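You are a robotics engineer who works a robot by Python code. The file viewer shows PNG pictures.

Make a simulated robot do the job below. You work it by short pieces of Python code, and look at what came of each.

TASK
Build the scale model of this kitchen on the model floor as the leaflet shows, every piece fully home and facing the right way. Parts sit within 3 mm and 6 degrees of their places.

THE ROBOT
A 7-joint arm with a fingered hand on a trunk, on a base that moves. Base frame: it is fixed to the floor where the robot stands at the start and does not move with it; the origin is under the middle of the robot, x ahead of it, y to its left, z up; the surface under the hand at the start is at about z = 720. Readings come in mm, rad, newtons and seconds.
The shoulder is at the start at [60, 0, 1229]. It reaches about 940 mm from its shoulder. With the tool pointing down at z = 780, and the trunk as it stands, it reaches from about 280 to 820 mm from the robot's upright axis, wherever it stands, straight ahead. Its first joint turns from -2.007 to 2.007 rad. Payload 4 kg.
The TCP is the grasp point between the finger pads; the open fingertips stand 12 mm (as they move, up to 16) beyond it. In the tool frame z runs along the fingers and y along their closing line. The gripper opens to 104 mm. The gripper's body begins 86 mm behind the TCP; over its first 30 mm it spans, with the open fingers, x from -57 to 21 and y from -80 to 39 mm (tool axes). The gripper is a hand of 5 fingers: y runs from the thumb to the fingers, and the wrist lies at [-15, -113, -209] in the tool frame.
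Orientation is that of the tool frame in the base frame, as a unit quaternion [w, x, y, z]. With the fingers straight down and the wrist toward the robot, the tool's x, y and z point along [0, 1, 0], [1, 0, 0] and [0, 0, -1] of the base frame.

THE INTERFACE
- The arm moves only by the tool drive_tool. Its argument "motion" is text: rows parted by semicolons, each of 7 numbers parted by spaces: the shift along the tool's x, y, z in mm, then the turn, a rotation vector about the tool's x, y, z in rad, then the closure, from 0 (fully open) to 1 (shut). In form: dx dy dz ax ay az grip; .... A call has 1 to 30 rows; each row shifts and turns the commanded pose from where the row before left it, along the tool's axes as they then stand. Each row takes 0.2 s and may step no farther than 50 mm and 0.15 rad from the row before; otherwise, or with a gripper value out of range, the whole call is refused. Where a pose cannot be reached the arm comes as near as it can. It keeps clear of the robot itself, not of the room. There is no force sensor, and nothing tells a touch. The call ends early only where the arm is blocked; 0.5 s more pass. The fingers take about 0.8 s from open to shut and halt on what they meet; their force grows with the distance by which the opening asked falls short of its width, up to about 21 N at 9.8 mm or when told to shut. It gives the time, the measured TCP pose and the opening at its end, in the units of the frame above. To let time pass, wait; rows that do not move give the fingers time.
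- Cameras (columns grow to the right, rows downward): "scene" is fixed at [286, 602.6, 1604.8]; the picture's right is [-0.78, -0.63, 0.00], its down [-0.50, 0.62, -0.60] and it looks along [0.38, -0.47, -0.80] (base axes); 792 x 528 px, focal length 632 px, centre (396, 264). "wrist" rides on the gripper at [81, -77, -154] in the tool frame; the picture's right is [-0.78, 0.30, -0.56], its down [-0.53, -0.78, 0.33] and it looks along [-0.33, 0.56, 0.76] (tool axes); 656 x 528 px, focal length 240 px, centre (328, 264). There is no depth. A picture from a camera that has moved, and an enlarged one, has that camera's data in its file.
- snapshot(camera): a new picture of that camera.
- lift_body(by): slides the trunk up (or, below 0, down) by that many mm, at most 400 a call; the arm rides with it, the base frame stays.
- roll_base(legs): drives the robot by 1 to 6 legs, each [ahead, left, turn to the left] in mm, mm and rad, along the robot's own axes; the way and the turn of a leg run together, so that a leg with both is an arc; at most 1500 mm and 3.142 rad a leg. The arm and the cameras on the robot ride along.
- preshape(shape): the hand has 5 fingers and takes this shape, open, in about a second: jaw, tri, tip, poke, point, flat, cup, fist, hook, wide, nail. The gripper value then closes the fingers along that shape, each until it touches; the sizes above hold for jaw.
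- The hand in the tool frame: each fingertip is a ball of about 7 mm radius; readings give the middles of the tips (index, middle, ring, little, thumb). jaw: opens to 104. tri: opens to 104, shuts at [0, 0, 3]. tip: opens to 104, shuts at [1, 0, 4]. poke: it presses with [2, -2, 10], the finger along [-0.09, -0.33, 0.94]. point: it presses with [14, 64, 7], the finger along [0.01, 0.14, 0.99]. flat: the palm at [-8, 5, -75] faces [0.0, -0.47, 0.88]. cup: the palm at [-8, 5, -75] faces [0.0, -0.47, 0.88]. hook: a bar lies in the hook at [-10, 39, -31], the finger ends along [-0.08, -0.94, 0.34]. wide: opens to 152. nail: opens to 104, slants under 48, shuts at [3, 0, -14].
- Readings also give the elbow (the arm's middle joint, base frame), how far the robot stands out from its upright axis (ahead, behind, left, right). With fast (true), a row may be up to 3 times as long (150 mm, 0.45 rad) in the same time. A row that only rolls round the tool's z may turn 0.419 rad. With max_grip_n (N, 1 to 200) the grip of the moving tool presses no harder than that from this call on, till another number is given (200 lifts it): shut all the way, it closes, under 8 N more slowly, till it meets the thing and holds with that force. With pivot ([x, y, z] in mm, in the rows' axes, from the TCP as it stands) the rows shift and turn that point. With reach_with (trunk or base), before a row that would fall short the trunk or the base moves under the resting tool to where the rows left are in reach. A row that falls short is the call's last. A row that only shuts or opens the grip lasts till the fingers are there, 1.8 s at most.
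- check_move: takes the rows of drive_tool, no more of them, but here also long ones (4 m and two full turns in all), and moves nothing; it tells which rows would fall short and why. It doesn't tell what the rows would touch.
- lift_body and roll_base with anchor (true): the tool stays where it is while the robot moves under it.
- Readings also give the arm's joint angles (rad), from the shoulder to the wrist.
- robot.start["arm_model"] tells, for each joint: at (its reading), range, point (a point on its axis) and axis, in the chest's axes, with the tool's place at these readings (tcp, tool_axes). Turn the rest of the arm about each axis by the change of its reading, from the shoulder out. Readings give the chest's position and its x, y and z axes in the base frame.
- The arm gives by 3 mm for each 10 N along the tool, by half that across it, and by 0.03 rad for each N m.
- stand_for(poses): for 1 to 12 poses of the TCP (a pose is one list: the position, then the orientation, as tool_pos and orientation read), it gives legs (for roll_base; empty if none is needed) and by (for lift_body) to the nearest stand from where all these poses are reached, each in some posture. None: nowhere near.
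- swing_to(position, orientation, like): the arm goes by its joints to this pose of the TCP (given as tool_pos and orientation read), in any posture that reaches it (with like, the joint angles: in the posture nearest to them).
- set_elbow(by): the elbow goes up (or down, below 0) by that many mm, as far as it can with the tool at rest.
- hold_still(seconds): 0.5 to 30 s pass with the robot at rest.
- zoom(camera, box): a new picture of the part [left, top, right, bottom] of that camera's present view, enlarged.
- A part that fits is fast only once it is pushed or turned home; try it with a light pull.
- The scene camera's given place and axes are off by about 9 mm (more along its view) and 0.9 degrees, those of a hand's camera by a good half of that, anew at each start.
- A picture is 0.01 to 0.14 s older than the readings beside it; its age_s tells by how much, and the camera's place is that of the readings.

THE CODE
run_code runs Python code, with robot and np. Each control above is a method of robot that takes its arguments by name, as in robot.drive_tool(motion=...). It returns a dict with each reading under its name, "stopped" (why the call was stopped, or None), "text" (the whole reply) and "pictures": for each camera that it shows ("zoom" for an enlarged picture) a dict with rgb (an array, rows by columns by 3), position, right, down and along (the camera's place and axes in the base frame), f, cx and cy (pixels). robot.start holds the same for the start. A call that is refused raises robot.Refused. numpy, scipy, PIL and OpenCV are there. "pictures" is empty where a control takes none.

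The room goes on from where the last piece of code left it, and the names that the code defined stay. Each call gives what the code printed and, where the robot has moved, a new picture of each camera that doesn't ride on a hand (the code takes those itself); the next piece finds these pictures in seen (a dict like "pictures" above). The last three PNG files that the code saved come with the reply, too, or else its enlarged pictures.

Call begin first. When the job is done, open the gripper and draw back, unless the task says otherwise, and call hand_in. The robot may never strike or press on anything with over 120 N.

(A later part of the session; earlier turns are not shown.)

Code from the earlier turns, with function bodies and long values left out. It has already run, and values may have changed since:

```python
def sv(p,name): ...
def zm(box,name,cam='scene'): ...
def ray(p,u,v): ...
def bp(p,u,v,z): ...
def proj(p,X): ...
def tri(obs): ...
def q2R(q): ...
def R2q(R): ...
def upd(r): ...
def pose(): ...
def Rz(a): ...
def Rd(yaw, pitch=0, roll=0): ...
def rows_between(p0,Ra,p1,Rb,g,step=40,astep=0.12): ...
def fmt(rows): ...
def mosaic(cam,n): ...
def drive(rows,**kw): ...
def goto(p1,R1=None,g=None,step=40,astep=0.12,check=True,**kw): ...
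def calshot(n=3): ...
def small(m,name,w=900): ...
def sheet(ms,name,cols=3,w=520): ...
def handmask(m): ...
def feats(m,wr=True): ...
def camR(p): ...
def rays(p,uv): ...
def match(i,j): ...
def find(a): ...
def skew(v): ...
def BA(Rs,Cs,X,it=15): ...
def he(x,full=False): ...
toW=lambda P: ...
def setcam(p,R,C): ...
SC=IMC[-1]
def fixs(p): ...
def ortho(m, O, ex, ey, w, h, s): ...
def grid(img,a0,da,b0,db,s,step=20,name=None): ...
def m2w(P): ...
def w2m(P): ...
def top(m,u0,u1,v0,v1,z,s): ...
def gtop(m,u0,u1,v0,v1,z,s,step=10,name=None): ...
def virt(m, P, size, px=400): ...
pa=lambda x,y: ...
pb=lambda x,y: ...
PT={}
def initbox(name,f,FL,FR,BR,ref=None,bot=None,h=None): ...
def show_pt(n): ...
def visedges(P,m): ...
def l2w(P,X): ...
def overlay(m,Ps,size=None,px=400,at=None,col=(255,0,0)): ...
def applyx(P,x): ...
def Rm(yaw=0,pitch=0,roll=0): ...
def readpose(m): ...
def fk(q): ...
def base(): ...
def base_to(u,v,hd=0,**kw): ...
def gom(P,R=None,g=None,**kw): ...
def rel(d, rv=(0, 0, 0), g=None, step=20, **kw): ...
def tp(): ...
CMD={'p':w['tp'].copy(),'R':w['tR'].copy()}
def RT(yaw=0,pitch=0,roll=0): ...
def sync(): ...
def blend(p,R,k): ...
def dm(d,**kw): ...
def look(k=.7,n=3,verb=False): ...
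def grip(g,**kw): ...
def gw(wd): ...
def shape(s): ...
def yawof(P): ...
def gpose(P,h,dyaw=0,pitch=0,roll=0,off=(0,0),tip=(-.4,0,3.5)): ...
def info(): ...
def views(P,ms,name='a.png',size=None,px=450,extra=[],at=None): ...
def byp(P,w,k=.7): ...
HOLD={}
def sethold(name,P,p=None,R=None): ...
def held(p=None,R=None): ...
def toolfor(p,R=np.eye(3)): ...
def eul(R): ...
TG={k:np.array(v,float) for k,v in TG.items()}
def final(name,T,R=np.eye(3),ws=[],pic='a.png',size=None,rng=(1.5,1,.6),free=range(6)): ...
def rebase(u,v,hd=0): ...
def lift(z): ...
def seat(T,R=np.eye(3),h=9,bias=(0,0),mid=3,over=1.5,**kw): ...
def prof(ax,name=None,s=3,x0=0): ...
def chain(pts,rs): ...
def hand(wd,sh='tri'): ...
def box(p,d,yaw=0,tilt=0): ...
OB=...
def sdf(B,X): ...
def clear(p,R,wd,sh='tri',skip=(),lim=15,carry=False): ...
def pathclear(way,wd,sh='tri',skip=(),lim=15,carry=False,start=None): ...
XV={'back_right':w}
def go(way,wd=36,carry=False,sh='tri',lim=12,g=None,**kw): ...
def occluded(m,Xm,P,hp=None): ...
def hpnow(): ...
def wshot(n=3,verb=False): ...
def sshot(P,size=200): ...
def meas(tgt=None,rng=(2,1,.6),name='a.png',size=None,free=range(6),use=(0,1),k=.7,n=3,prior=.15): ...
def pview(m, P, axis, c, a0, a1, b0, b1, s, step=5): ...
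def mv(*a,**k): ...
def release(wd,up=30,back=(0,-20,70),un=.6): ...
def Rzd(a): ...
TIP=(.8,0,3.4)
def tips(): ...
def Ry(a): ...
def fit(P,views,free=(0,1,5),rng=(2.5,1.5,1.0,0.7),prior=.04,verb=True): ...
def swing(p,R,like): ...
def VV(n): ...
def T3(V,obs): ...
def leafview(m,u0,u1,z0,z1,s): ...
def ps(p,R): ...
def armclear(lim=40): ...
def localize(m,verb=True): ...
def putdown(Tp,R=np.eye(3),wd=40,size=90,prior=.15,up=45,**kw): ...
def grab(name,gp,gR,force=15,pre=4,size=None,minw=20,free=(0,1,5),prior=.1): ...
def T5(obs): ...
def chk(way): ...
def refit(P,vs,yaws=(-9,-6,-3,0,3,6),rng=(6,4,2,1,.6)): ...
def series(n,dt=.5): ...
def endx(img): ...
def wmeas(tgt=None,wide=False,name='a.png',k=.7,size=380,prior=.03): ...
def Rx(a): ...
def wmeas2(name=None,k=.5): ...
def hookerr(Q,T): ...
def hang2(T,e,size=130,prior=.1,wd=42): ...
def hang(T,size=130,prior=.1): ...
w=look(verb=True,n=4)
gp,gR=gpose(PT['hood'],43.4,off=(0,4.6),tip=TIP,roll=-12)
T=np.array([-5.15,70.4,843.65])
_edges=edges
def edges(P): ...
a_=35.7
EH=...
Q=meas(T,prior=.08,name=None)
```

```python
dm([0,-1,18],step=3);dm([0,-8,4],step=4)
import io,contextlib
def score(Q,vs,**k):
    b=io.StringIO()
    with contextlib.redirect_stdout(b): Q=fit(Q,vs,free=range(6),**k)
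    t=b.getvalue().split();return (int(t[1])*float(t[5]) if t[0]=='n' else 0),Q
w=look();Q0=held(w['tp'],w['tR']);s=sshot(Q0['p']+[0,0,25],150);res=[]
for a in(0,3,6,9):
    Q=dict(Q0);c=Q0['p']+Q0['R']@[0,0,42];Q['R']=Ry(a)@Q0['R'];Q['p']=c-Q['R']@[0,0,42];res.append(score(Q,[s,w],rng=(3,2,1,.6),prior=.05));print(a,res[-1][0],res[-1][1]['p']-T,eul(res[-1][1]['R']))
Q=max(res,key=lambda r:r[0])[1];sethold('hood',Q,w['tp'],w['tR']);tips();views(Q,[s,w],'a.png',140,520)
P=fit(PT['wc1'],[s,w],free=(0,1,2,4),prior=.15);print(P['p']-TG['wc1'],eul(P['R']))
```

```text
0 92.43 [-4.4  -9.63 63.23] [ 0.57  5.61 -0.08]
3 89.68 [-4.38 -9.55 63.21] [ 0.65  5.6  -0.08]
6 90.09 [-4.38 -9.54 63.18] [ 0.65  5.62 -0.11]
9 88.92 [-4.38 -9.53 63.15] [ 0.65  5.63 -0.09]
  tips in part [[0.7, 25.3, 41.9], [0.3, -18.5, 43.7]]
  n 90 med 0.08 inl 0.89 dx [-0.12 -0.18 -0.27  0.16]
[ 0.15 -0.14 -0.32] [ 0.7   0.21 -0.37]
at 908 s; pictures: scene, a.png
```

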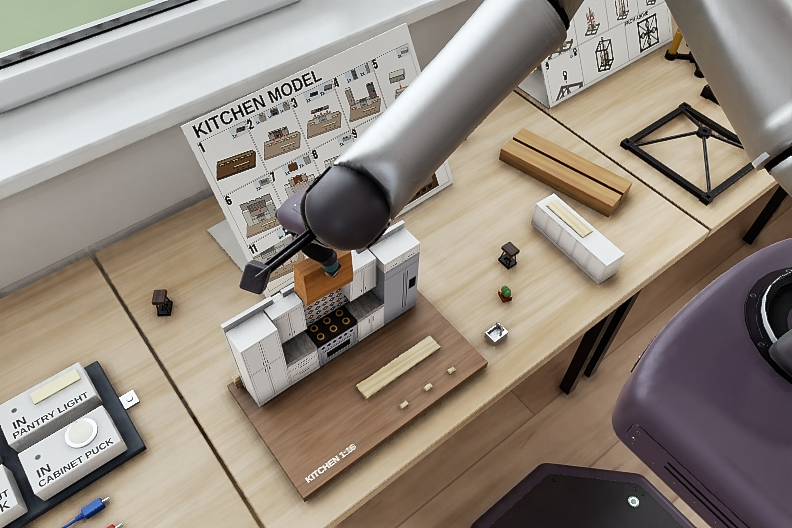

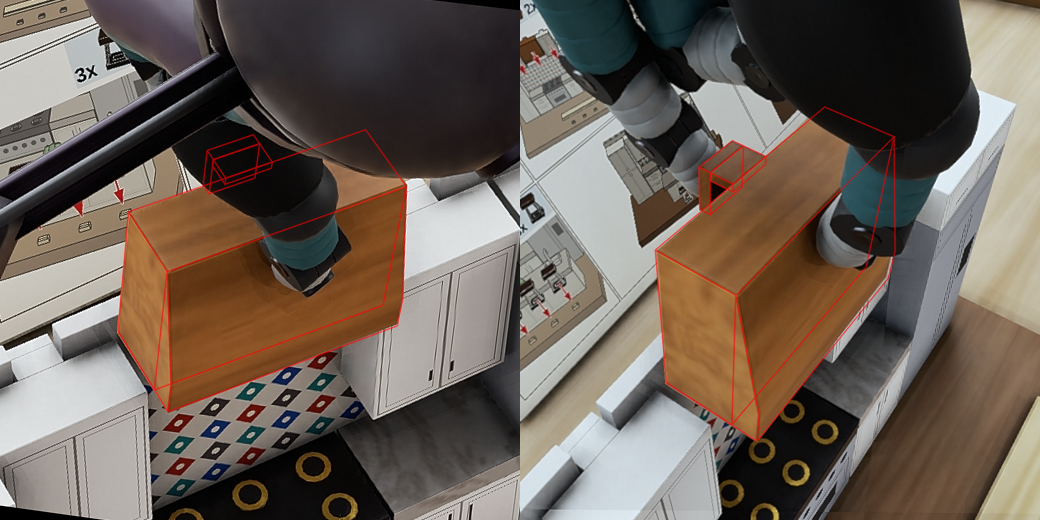

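```python
print(HOLD.keys(), T, held())
print(PT['hood'])
```

```text
dict_keys(['name', 'P', 'p', 'R', 'minw']) [ -5.15  70.4  843.65] {'p': array([ -9.31,  60.83, 907.15]), 'd': array([71.4, 22. , 50.6]), 'R': array([[ 1.  ,  0.  ,  0.1 ],
       [-0.  ,  1.  , -0.01],
       [-0.1 ,  0.01,  1.  ]]), 'name': 'hood', 'skip': {0, 4, 5, 8, 10}, 'x': [((0, 14.55, 48.1), (14, 7.1, 2.5)), ((0, 19.85, 36.6), (14, 3.5, 14))], 'e': [((-35.7, -19, 0), (35.7, -19, 0), (0, -1, 0), (0, 0, -1)), ((-35.7, -11, 50.6), (-35.7, -19, 12), (-1, 0, 0), (0, -0.98, 0.2)), ((-35.7, -19, 12), (-35.7, -19, 0), (-1, 0, 0), (0, -1, 0)), ((-35.7, -19, 0), (-35.7, 11, 0), (-1, 0, 0), (0, 0, -1)), ((35.7, -11, 50.6), (35.7, -19, 12), (1, 0, 0), (0, -0.98, 0.2)), ((35.7, -19, 12), (35.7, -19, 0), (1, 0, 0), (0, -1, 0)), ((35.7, -19, 0), (35.7, 11, 0), (1, 0, 0), (0, 0, -1))]}
{'p': array([220.84, 131.46, 720.  ]), 'd': array([71.4, 22. , 50.6]), 'R': array([[-0.04,  1.  ,  0.  ],
       [-1.  , -0.04,  0.  ],
       [ 0.  ,  0.  ,  1.  ]]), 'name': 'hood', 'skip': {0, 4, 5, 8, 10}, 'x': [((0, 14.55, 48.1), (14, 7.1, 2.5)), ((0, 19.85, 36.6), (14, 3.5, 14))], 'e': [((-35.7, -19, 0), (35.7, -19, 0), (0, -1, 0), (0, 0, -1)), ((-35.7, -11, 50.6), (-35.7, -19, 12), (-1, 0, 0), (0, -0.98, 0.2)), ((-35.7, -19, 12), (-35.7, -19, 0), (-1, 0, 0), (0, -1, 0)), ((-35.7, -19, 0), (-35.7, 11, 0), (-1, 0, 0), (0, 0, -1)), ((35.7, -11, 50.6), (35.7, -19, 12), (1, 0, 0), (0, -0.98, 0.2)), ((35.7, -19, 12), (35.7, -19, 0), (1, 0, 0), (0, -1, 0)), ((35.7, -19, 0), (35.7, 11, 0), (1, 0, 0), (0, 0, -1))]}
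at 908 s; pictures: none, as the robot has not moved
```

```python
p,R=toolfor(T+[0,-4,60]);print(p,clear(p,R,30,'tip',carry=True,lim=10))
mv(p,R,step=4,astep=.03);Q=meas(T,size=140);info()
```

```text
[ -6.01  70.8  949.86] [(4.1, 'wall', 'HELD'), (9.4, 'wc1', 'HELD'), (9.5, 'wc2', 'HELD')]
  n 111 med 0.09 inl 0.78 dx [-0.03  0.29 -0.16  0.47  0.29  0.02]
  part [ -5.26  66.4  904.07] rot [ 0.72  0.39 -0.06] err [-0.11 -4.   60.42]
tp [ -4.09  69.81 950.3 ] q [0.061, 1.243, 1.025, 1.754, 1.168, -1.319, -1.454] elbow [ 244.22  -56.87 1348.5 ] chest z 1234.7 w 28.8
at 910 s; pictures: scene, a.png
```

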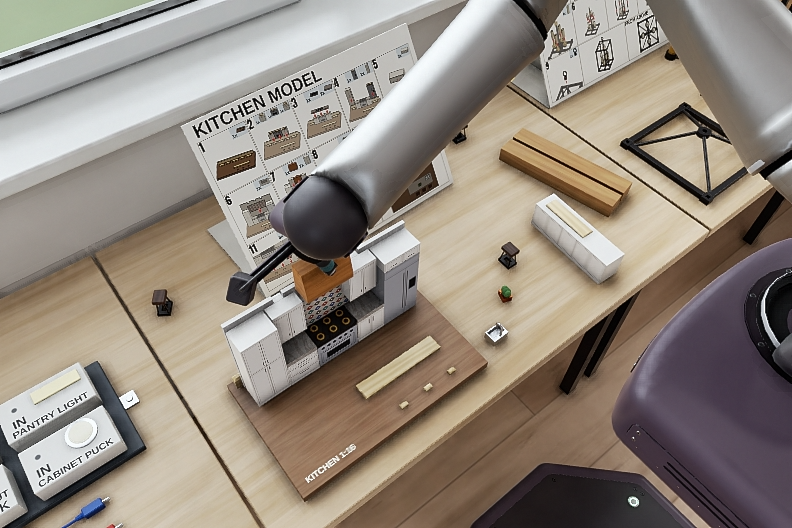

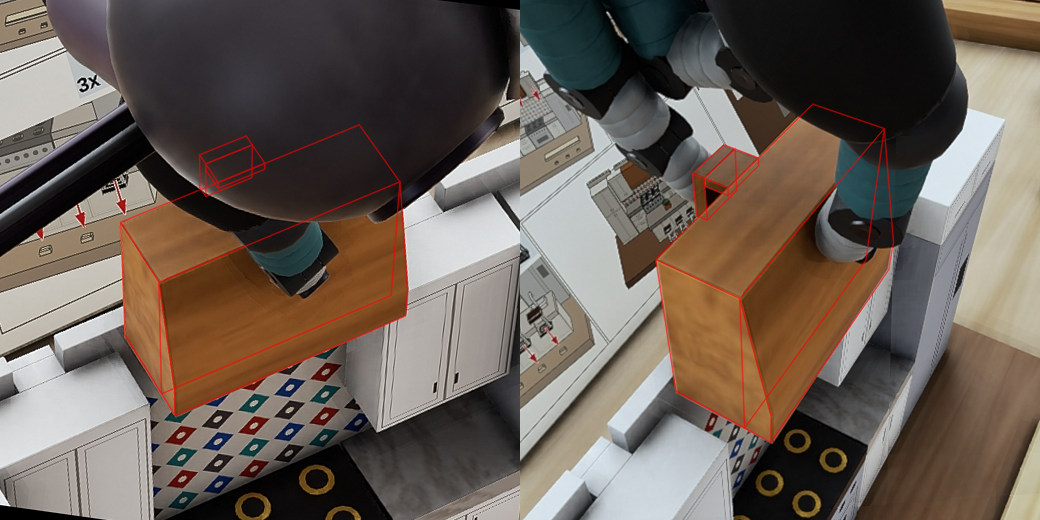

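```python
for i in range(3):
    mv(*toolfor(T+[0.1,-2,53.5]),step=2);Q=meas(T,name=None,prior=.2)
    if abs(Q['p'][0]-T[0]-.1)<.4: break
dm([0,0,-7],step=1.5);Q=meas(T,size=140,prior=.2,k=0)
```

```text
n 111 med 0.12 inl 0.68 dx [-0.13 -0.02  0.05  0.07  0.11  0.08]
  part [ -5.21  68.64 896.63] rot [-0.03  0.36 -0.02] err [-0.06 -1.76 52.98]
  n 111 med 0.11 inl 0.81 dx [-0.02 -0.02 -0.06  0.19  0.02  0.04]
  part [ -4.66  68.15 890.24] rot [0.16 0.37 0.05] err [ 0.49 -2.25 46.59]
at 912 s; pictures: scene, a.png
```

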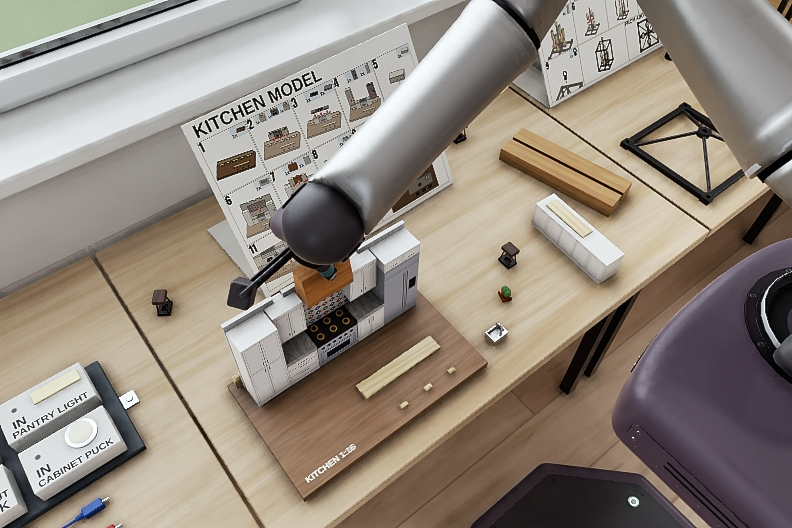

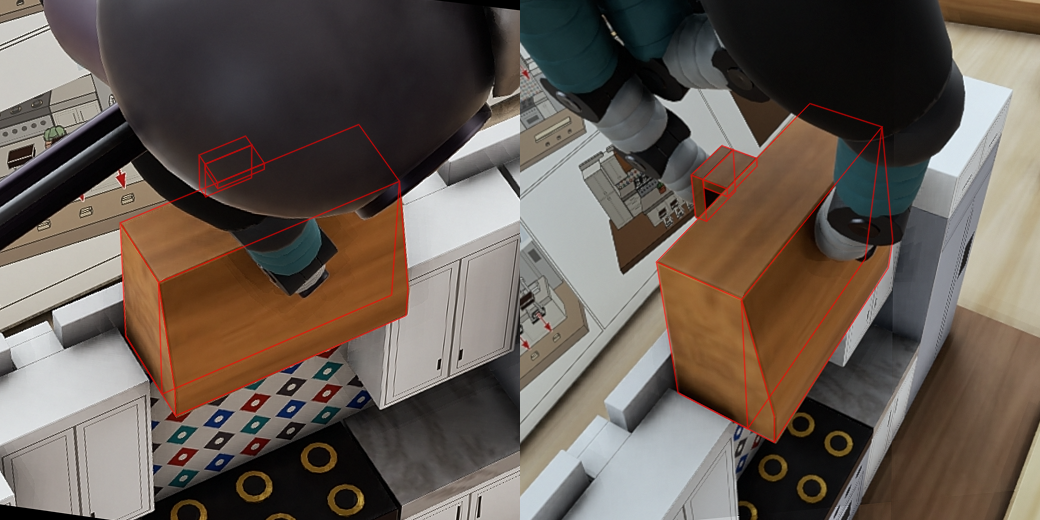

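```python
mv(*toolfor(T+[0,-1,38]),step=2);Q=meas(T,name=None,prior=.2)
e=hang(T,size=140,prior=.15)
```

```text
n 108 med 0.12 inl 0.77 dx [-0.02 -0.35  0.37 -0.21  0.3   0.48]
  part [ -4.68  68.25 883.07] rot [-0.43  0.2   0.5 ] err [ 0.47 -2.15 39.42]
  n 99 med 0.11 inl 0.77 dx [ 0.36 -0.   -0.01 -0.21 -0.63 -0.05]
  part [ -3.97  70.54 870.23] rot [-0.3  -0.79 -0.07] err [ 1.18  0.14 26.58]
   hook [ 0.51  0.41 26.5 ]
  n 89 med 0.11 inl 0.80 dx [ 0.28  0.02 -0.2  -0.23 -0.11 -0.02]
  part [ -5.07  70.59 857.93] rot [-0.05 -0.29 -0.07] err [ 0.08  0.19 14.28]
   hook [-0.15  0.23 14.26]
  n 76 med 0.11 inl 0.82 dx [-0.03  0.43 -0.73 -0.42  0.01  0.37]
  part [ -4.56  71.   850.08] rot [-0.49 -0.25  0.26] err [0.59 0.6  6.43]
   hook [0.3  1.03 6.31] lag [ 0.44  0.02 -0.12]
at 918 s; pictures: scene, a.png
```

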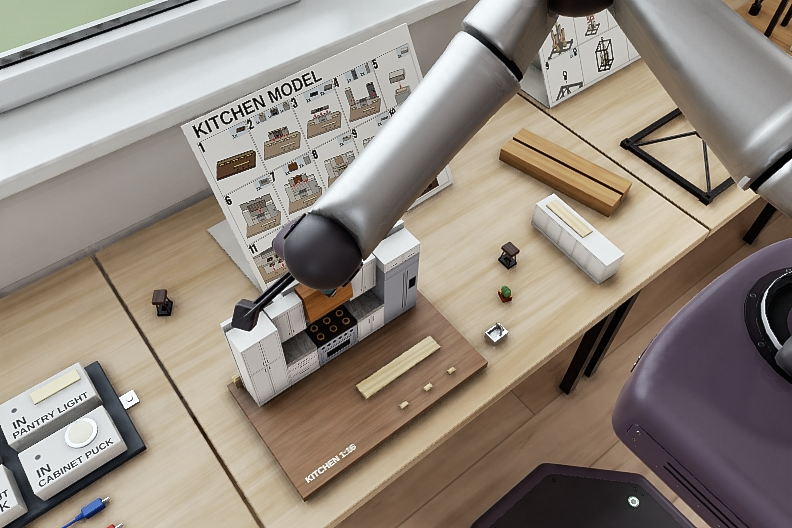

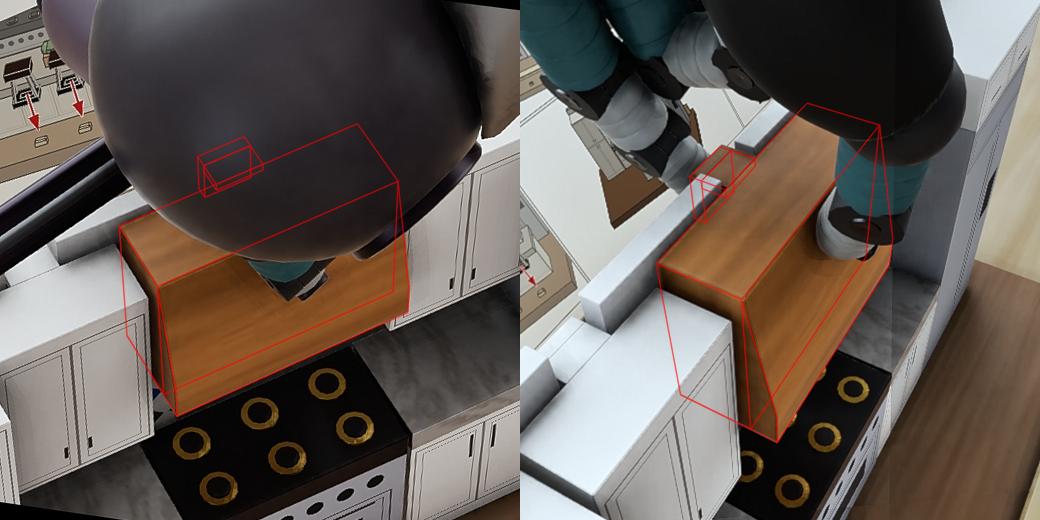

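```python
p,R=toolfor(T);print(clear(p,R,46,'tip',lim=8))
ok=hang2(T,e+[0,0,.5],size=140,prior=.15,wd=44);print(ok)
```

```text
[]
  n 61 med 0.04 inl 0.82 dx [-0.18  0.19 -0.02 -0.07  0.4  -0.04]
  part [ -5.63  71.6  843.21] rot [-0.51  0.16  0.23] err [-0.48  1.2  -0.44]
   hook [-0.4   1.64 -0.57] lag [-0.26  0.72  1.13]
True
at 925 s; pictures: scene, a.png
```

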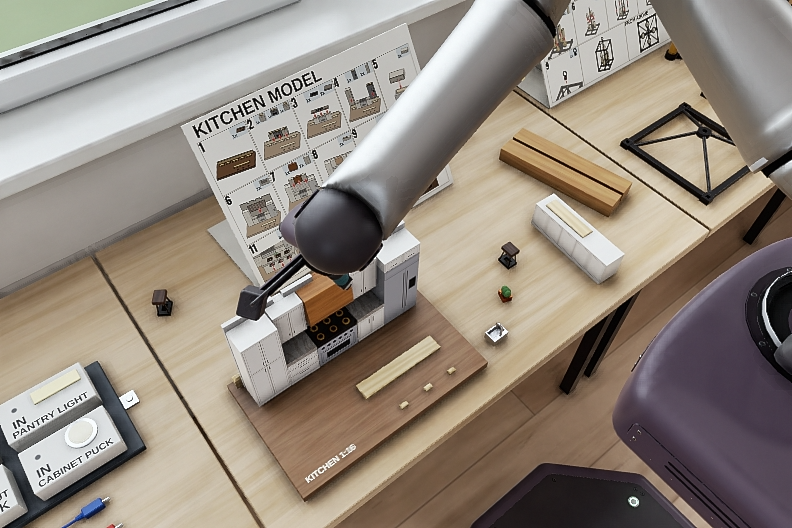

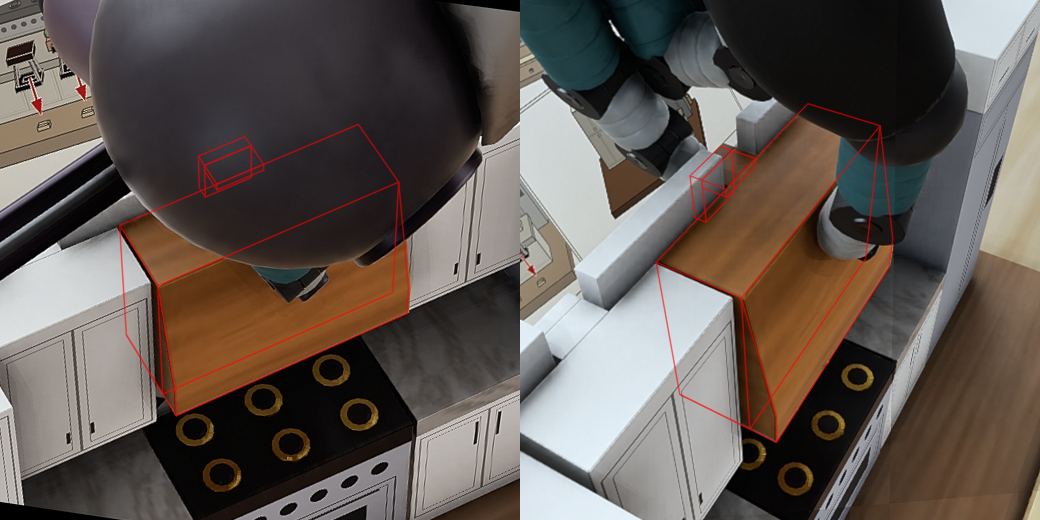

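```python
print(CMD['p'],eul(CMD['R']))
mv([110,-40,990],RT(0,0,-10));w=look();final('hood',T,ws=[w],size=170);info()
```

```text
[ -6.44  44.72 954.93] [ -0.93 162.29  -1.57]
  n 141 med 0.11 inl 0.73 dx [-0.07 -0.98  0.36  0.3  -0.33 -0.3 ]
hood err [ 0.07 -0.85  0.36] rot [ 0.3  -0.33 -0.3 ]
tp [110.25 -40.42 989.5 ] q [0.487, 1.037, 1.138, 2.347, 1.052, -1.246, -1.18] elbow [ 364.9  -122.45 1411.5 ] chest z 1234.9 w 44.2
at 926 s; pictures: scene, a.png
```

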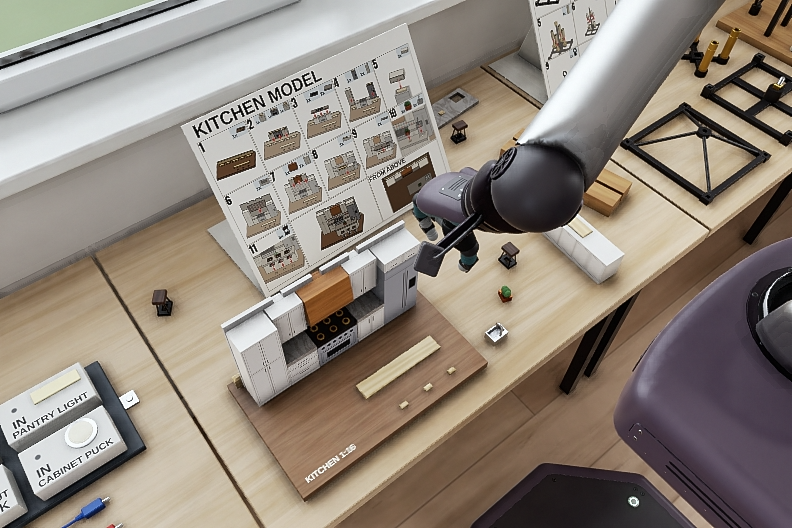

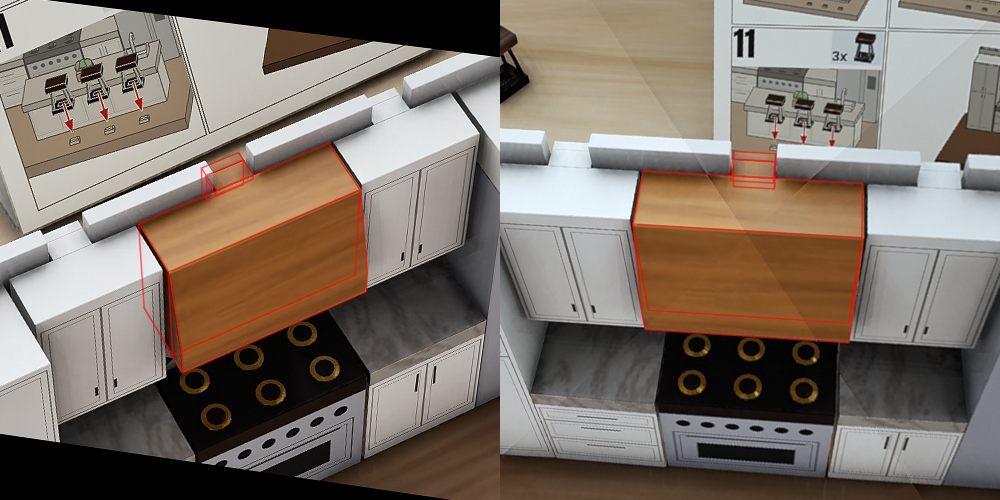

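```python
w=look();XV['leaf3']=w
def lf(u,z): return m2w([u,220+0.58*(z-720),z])
sheet([virt(w,lf(u,z),s,500) for u,z,s in [(170,860,100),(250,860,100),(330,860,100),(20,775,110),(170,775,130),(310,775,130)]],'a.png',3,500)
s=sshot(PT['island']['p']+[0,0,25],230);views(PT['island'],[s,w],'b.png',220,600)
```

```text
at 926 s; pictures: a.png, b.png
```

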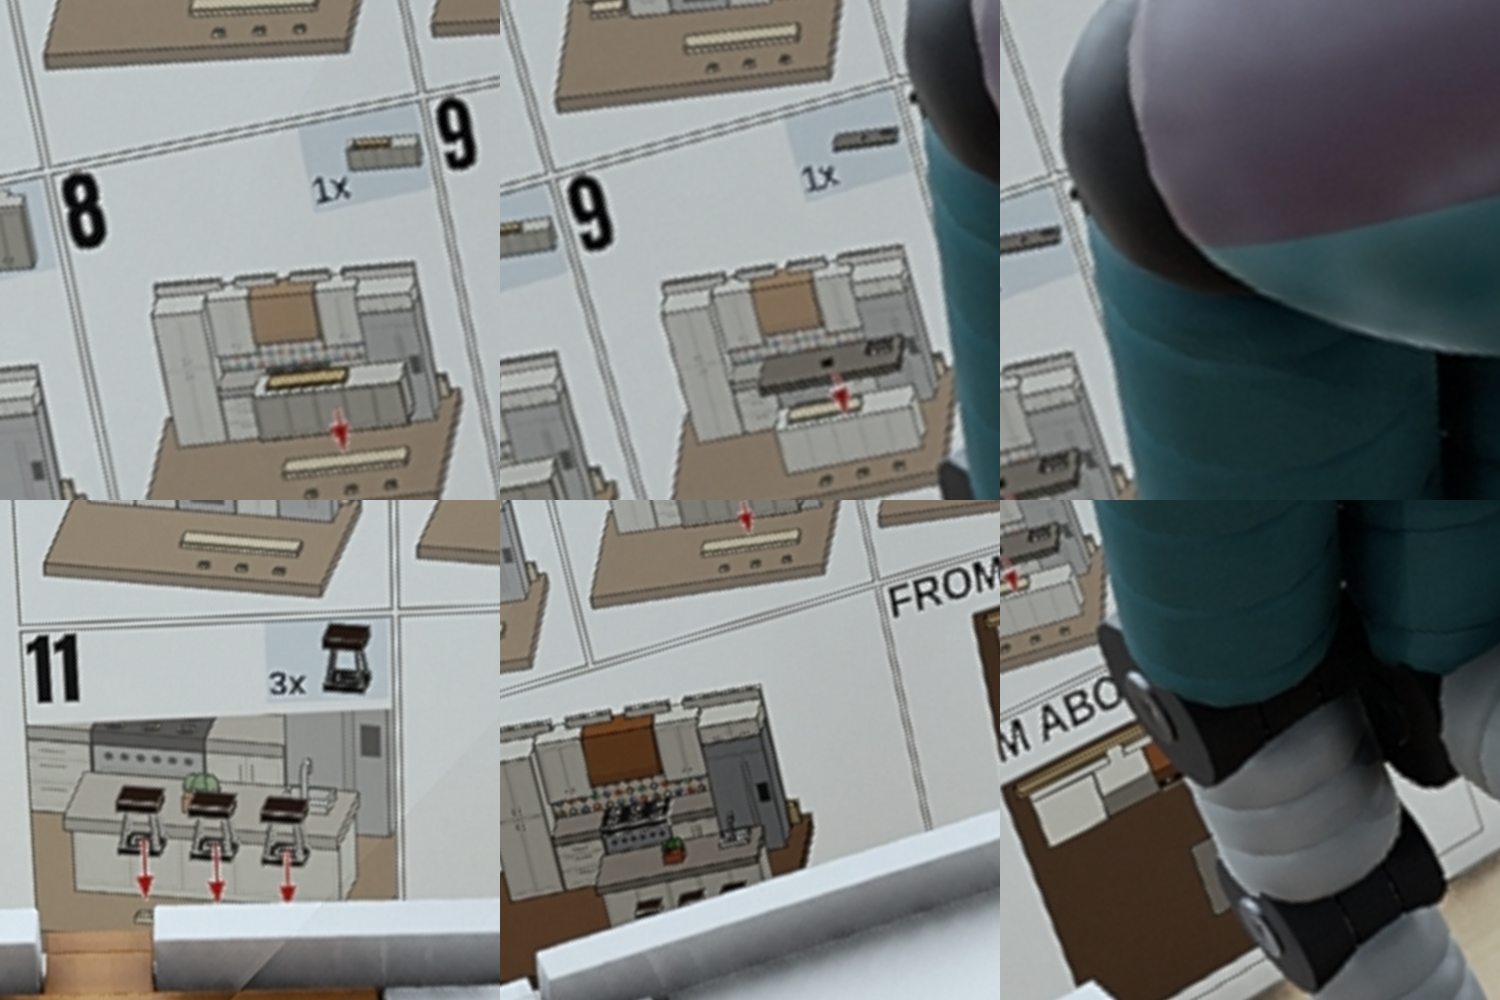

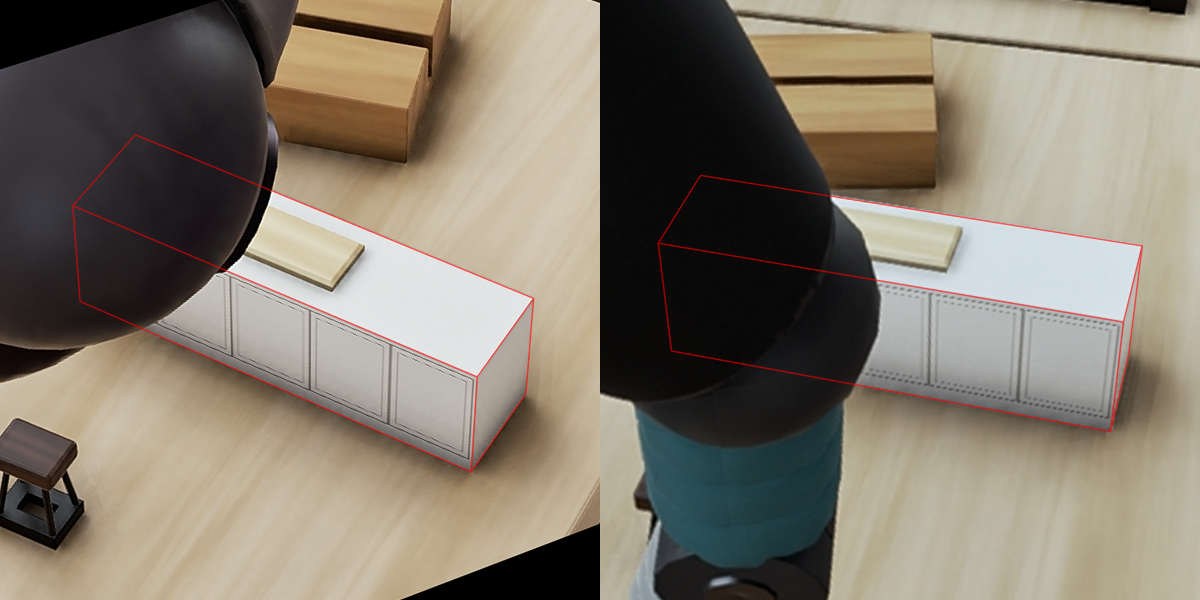

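```python
P=PT['island'];gp,gR=gpose(P,38);print(gp,clear(gp,gR,62,skip=('island',),lim=25))
T=np.array(TG['island'],float);Pt=dict(P);Pt['p']=T;Pt['R']=np.eye(3)
for pit in(0,):
    tp_,tR_=gpose(Pt,38,pitch=pit);print(tp_,clear(tp_,tR_,43,lim=25),clear(tp_,tR_,56,lim=25),clear(tp_+[0,0,50],tR_,56,lim=25))
way=[([300,-40,960],RT(-45,0,0)),(gp+[0,0,90],gR),(gp,gR),(gp+[0,0,100],gR),([250,-60,900],RT(-45,0,0)),(tp_+[0,-20,70],tR_),(tp_,tR_)]
chk(way)
```

```text
[447.9  -18.85 761.5 ] []
[ 52.3 -27.7 779.5] [(17.7, 'top2', 'middle'), (20.6, 'fridge', 'middle'), (21.3, 'doors', 'middle')] [(13.7, 'top2', 'middle'), (16.9, 'doors', 'middle'), (17.8, 'fridge', 'middle')] [(17.8, 'fridge', 'middle'), (19.3, 'fcab', 'middle')]
11 every row is in reach
at 926 s; pictures: scene
```

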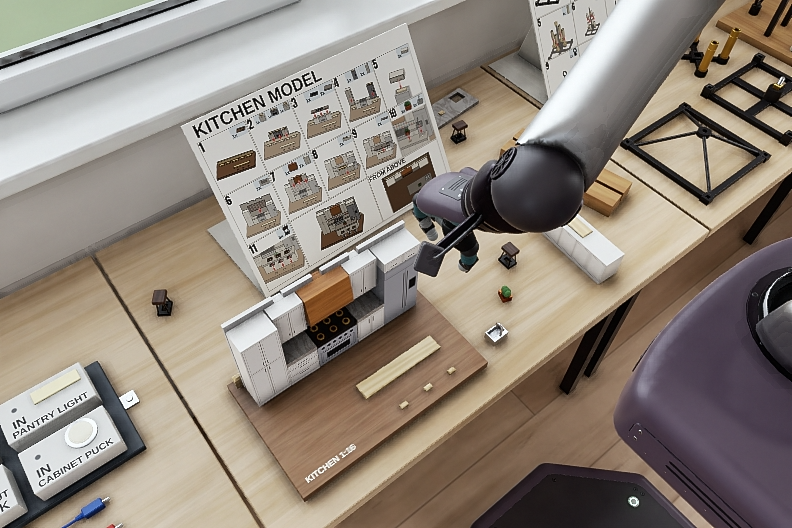

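```python
shape('tri');grip(gw(64))
go(way[:2],wd=64);info();armclear()
w=look();s=sshot(P['p']+[0,0,25],230);P=fit(P,[s,w,SC],free=(0,1,5));PT['island']=P;views(P,[s,w],'b.png',220,500)
gp,gR=gpose(P,38)
grab('island',gp,gR,force=15,minw=35,size=200)
```

```text
width 65.1 [[8.0, 39.3, 3.5], [-9.4, 39.6, 3.7], [0.5, -38.9, 3.0]]
tp [447.41 -18.95 852.6 ] q [1.018, 1.374, 0.834, 1.89, 1.121, -1.353, -0.497] elbow [ 517.88 -204.05 1303.  ] chest z 1235.2 w 65.2
  forearm []
  n 175 med 0.06 inl 0.87 dx [ 0.08  0.01 -0.04]
  n 36 med 0.02 inl 1.00 dx [-0.77 -1.64]
  off [-0.15  0.44  3.94]
  width 37.1 [[9.6, 23.5, 4.0], [-7.8, 24.8, 3.8], [-0.1, -27.5, 2.8]]
  n 40 med 0.04 inl 0.95 dx [-0.55 -0.21  0.26]
  tips in part [[-10.1, 24.5, 38.6], [7.3, 25.6, 38.9], [-0.9, -26.6, 39.8]]
at 940 s; pictures: scene, b.png, a.png
```

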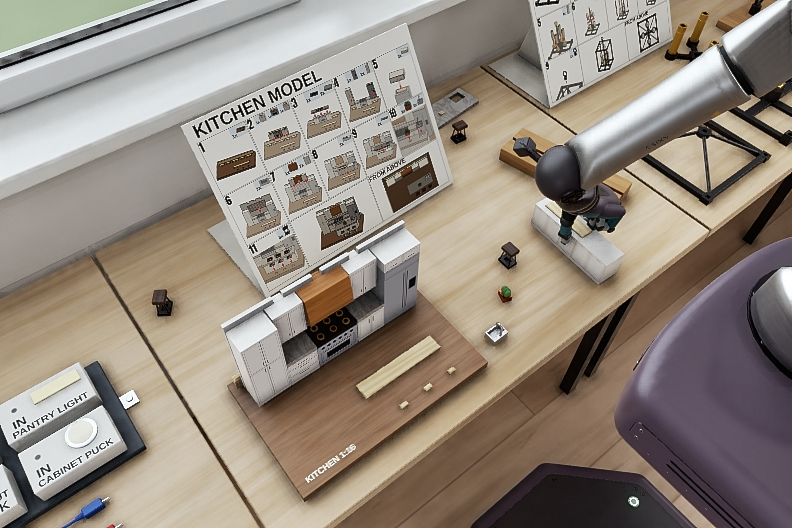

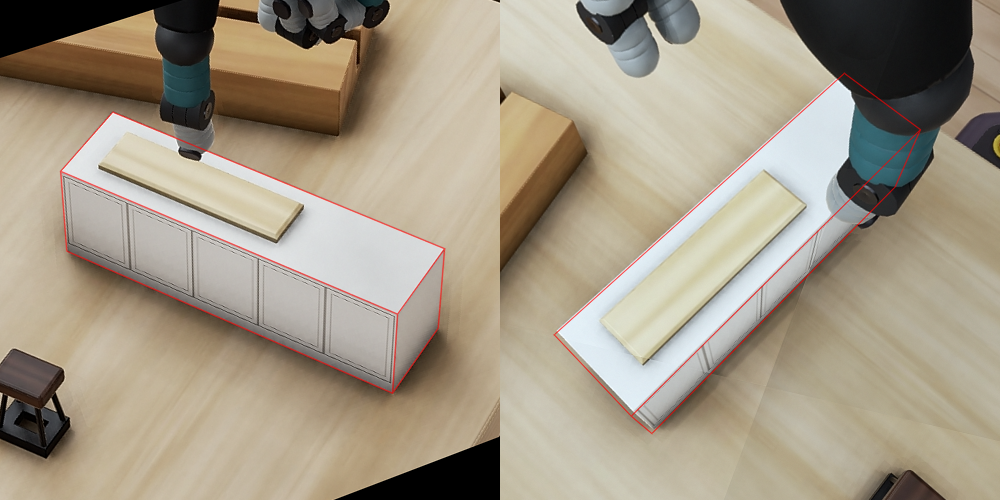

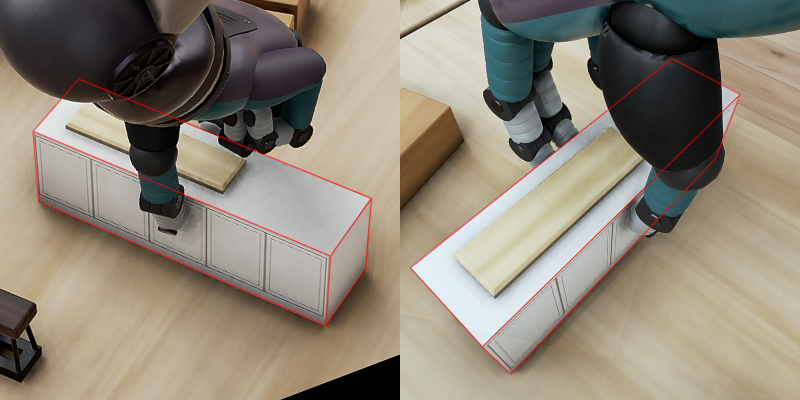

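```python
HOLD['minw']=30;dm([0,0,8],step=3);dm([0,0,22],step=6);Q=meas(size=220);tips();info()
```

```text
n 86 med 0.16 inl 0.60 dx [-0.55  0.82  0.32  1.07 -0.47 -0.89]
  part [448.87 -18.21 750.53] rot [  1.2    0.7  -93.37] 
  tips in part [[-10.0, 25.0, 37.9], [6.9, 25.1, 38.7], [-1.1, -25.5, 39.2]]
tp [450.08 -18.51 792.  ] q [0.972, 1.506, 0.747, 1.777, 1.042, -1.307, -0.464] elbow [ 515.45 -186.84 1256.5 ] chest z 1235.5 w 36.4
at 942 s; pictures: scene, a.png
```

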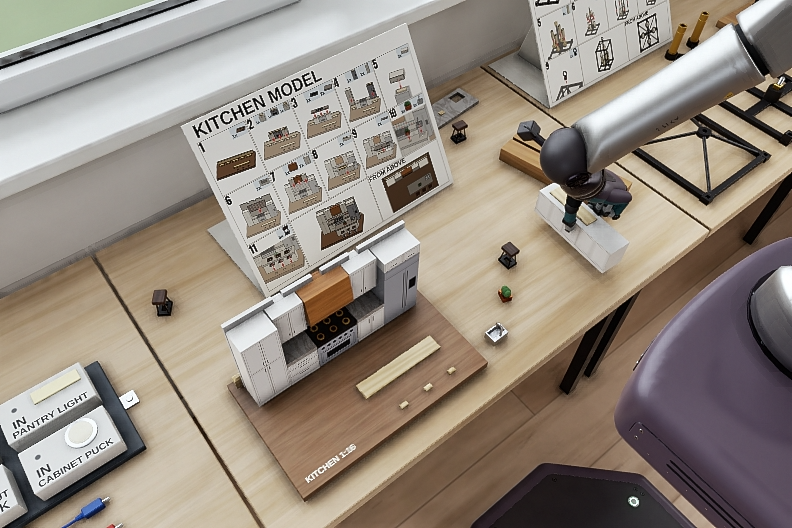

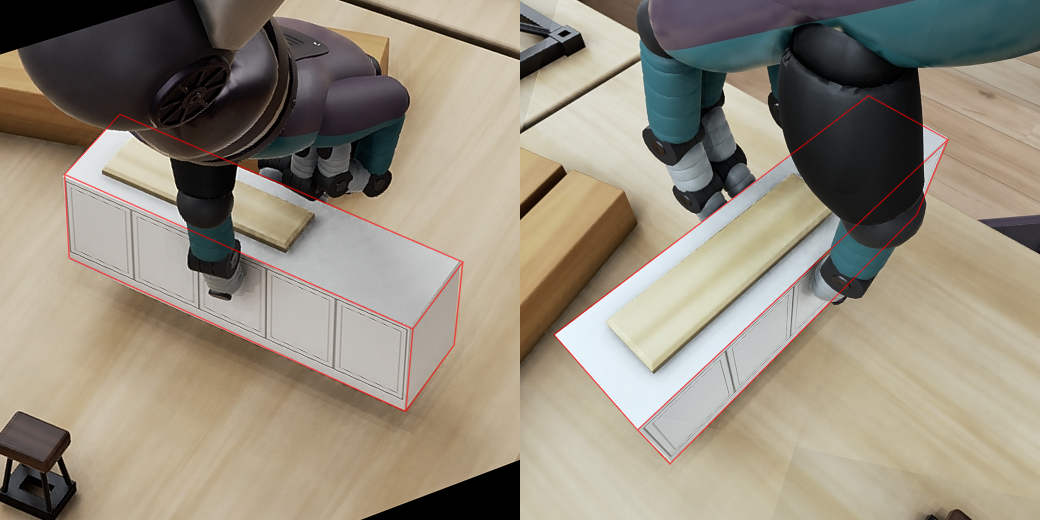

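```python
way=[toolfor([448,-19,795],Rzd(-93)),toolfor([330,-35,795],Rzd(-35)),toolfor([220,-45,795],Rzd(0)),toolfor(T+[0,-12,57]),toolfor(T+[0,0,25])]
go(way,wd=38,carry=True,lim=20,step=20,astep=.08);Q=meas(T,size=220);tips();info()
```

```text
n 77 med 0.04 inl 1.00 dx [ 0.35  0.31 -0.03 -0.31 -0.52  0.28]
  part [ 52.64 -29.44 763.67] rot [-0.3  -0.63  0.56] err [-0.06 -1.74 25.67]
  tips in part [[-10.1, 24.7, 38.2], [6.8, 24.7, 38.8], [-1.5, -25.9, 39.1]]
tp [ 51.6  -27.29 807.6 ] q [0.291, 1.548, 0.813, 2.059, 0.539, -1.236, -0.939] elbow [ 323.14  -53.04 1232.4 ] chest z 1224.4 w 36.1
at 953 s; pictures: scene, a.png
```

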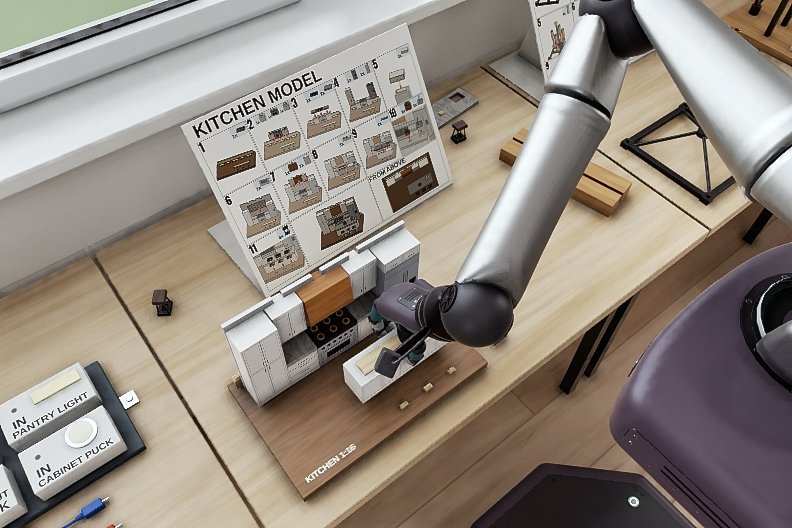

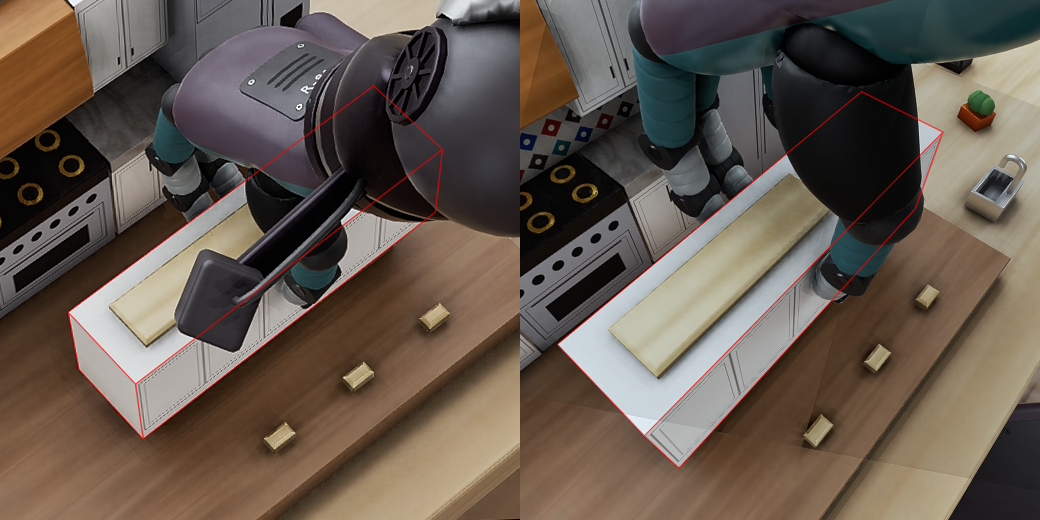

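```python
mv(*toolfor(T+[0,0,12]),step=8);Q=meas(T,name=None)
ok=seat(T,size=220);print(ok)
```

```text
n 77 med 0.02 inl 0.97 dx [ 0.01  0.01 -0.01 -0.04 -0.07 -0.03]
  part [ 52.48 -28.26 750.35] rot [-0.17  0.06 -0.27] err [-0.22 -0.56 12.35]
  n 75 med 0.04 inl 0.99 dx [ 0.01 -0.05  0.13  0.06  0.01  0.03]
  part [ 52.93 -27.86 747.93] rot [-0.11  0.07 -0.27] err [ 0.23 -0.16  9.93]
  n 75 med 0.05 inl 1.00 dx [-0.04  0.04 -0.02 -0.01  0.29  0.01]
  part [ 52.8  -28.13 741.53] rot [-0.21  0.34  0.22] err [ 0.1  -0.43  3.53]
  n 79 med 0.05 inl 0.97 dx [-0.02 -0.13  0.24 -0.05 -0.26 -0.19]
  part [ 52.84 -27.86 738.29] rot [-0.26  0.11  0.03] err [ 0.14 -0.16  0.29]
  give [0.26 0.11 1.57]
True
at 957 s; pictures: scene, a.png
```

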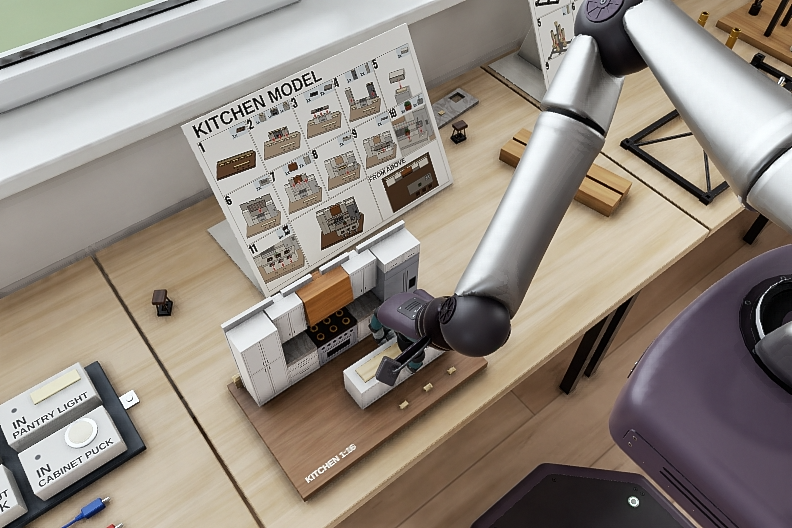

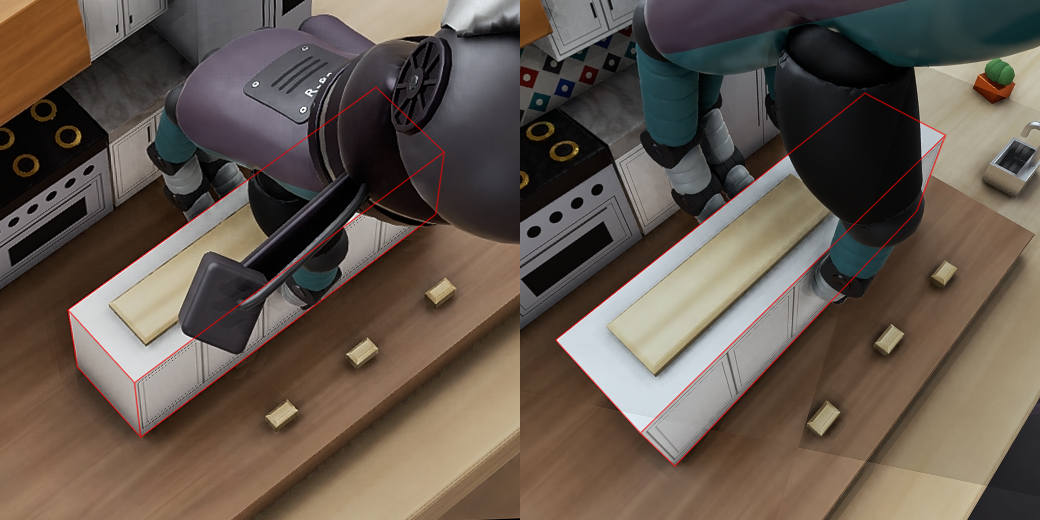

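```python
release(54,up=35,back=(0,-30,60),un=1.0);w1=look();XV['isl1']=w1
mv([260,-60,940],RT(0,0,0));w=look();XV['isl2']=w;final('island',T,ws=[w1,w],size=220)
I=PT['island'];st=box(I['p']+[-23,0,51.5],[95,21,3.5]);st['name']='istud'
s=sshot(I['p']+[0,0,40],220);XV['isl_s']=s
sheet([gtop(m,-45,150,-65,10,793.0,5,10) for m in(s,w1)],'b.png',1,975)
```

```text
width 54.3 [[9.4, 33.9, 3.6], [-7.9, 35.5, 3.8], [-0.1, -35.3, 2.3]]
  n 181 med 0.02 inl 1.00 dx [ 0.3   0.14  0.11 -0.39 -0.01  0.01]
island err [ 0.3  -0.04  0.11] rot [-0.39 -0.01  0.01]
at 964 s; pictures: scene, a.png, b.png
```

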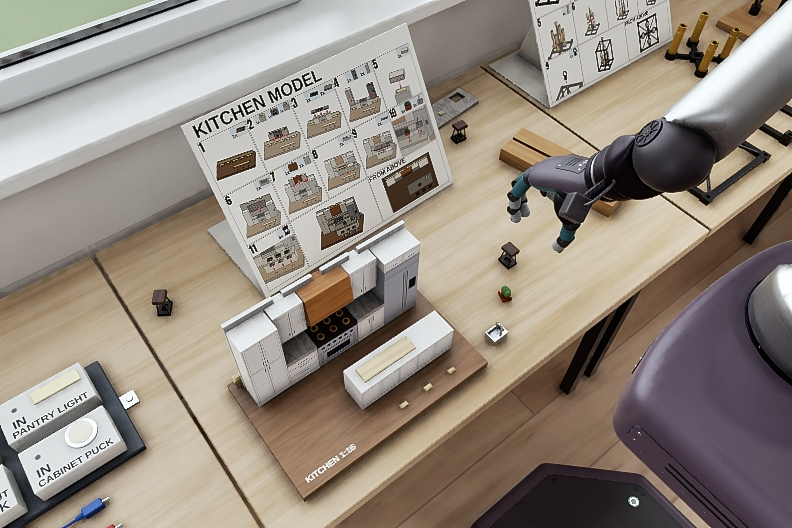

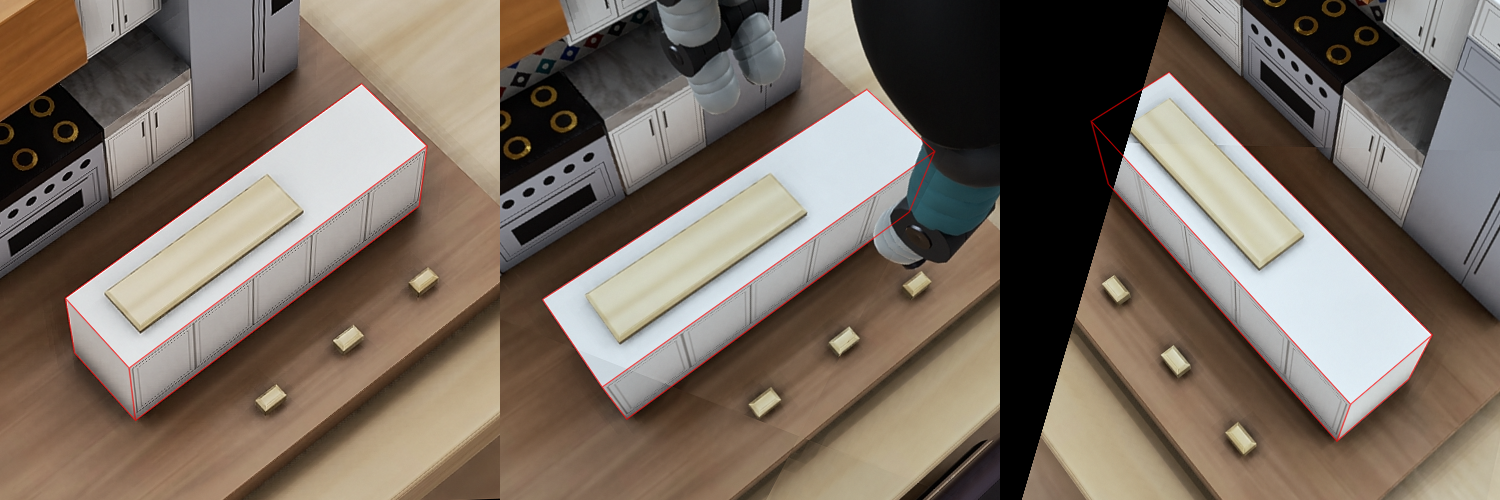

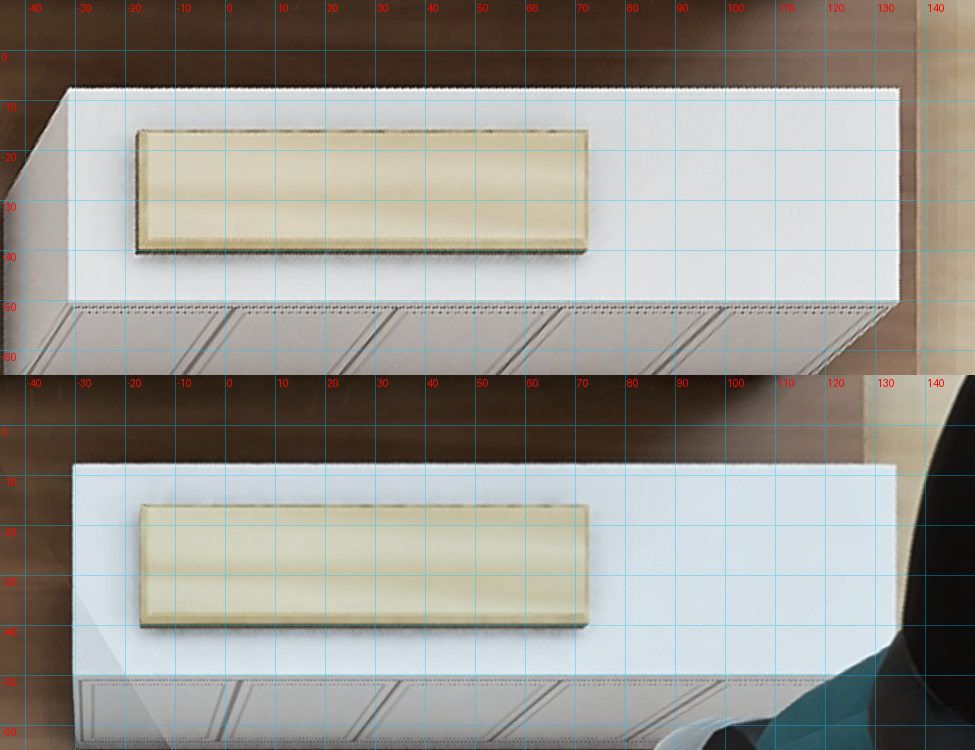

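```python
st=box([27.6,-27.7,789.6],[90,24,2.5]);st['name']='istud';st=fit(st,[s,w1,w],free=(0,1,6,7,8),rng=(1.5,1,.6));print(st['p'],st['d']);ISTUD=st
P=PT['itop']
ms=[SC,XV['back_right'],XV['back_right2'],XV['wc2'],XV['wall1'],XV['isl2']]
sheet([gtop(m,380,620,280,480,728.5,2.5,20) for m in ms],'a.png',3,600)
print({k:(v['p'],v['d']) for k,v in OB.items()})
```

```text
n 124 med 0.02 inl 0.98 dx [ 0.4   0.21  0.08 -0.    0.21]
[ 28.   -27.49 789.6 ] [90.08 24.    2.71]
{'table': (array([300., 175., 690.]), array([2400.,  604.,   30.])), 'floor': (array([  0.,   0., 720.]), array([329., 204.,  18.])), 'rail': (array([  0.,  94., 738.]), array([310. ,  12.5,  26. ])), 'sill': (array([300., 549., 920.]), array([2400.,  200.,   32.])), 'roomwall': (array([300., 528., 600.]), array([2400.,  100.,  330.])), 'leaf': (array([171., 220., 720.]), array([422.,   6., 304.])), 'leafbase': (array([168., 312., 720.]), array([422., 192.,   5.])), 'leaf2': (array([908., 275., 720.]), array([422.,   6., 304.])), 'holder': (array([565.5, 114. , 720. ]), array([240.,  66.,  30.]))}
at 964 s; pictures: a.png
```

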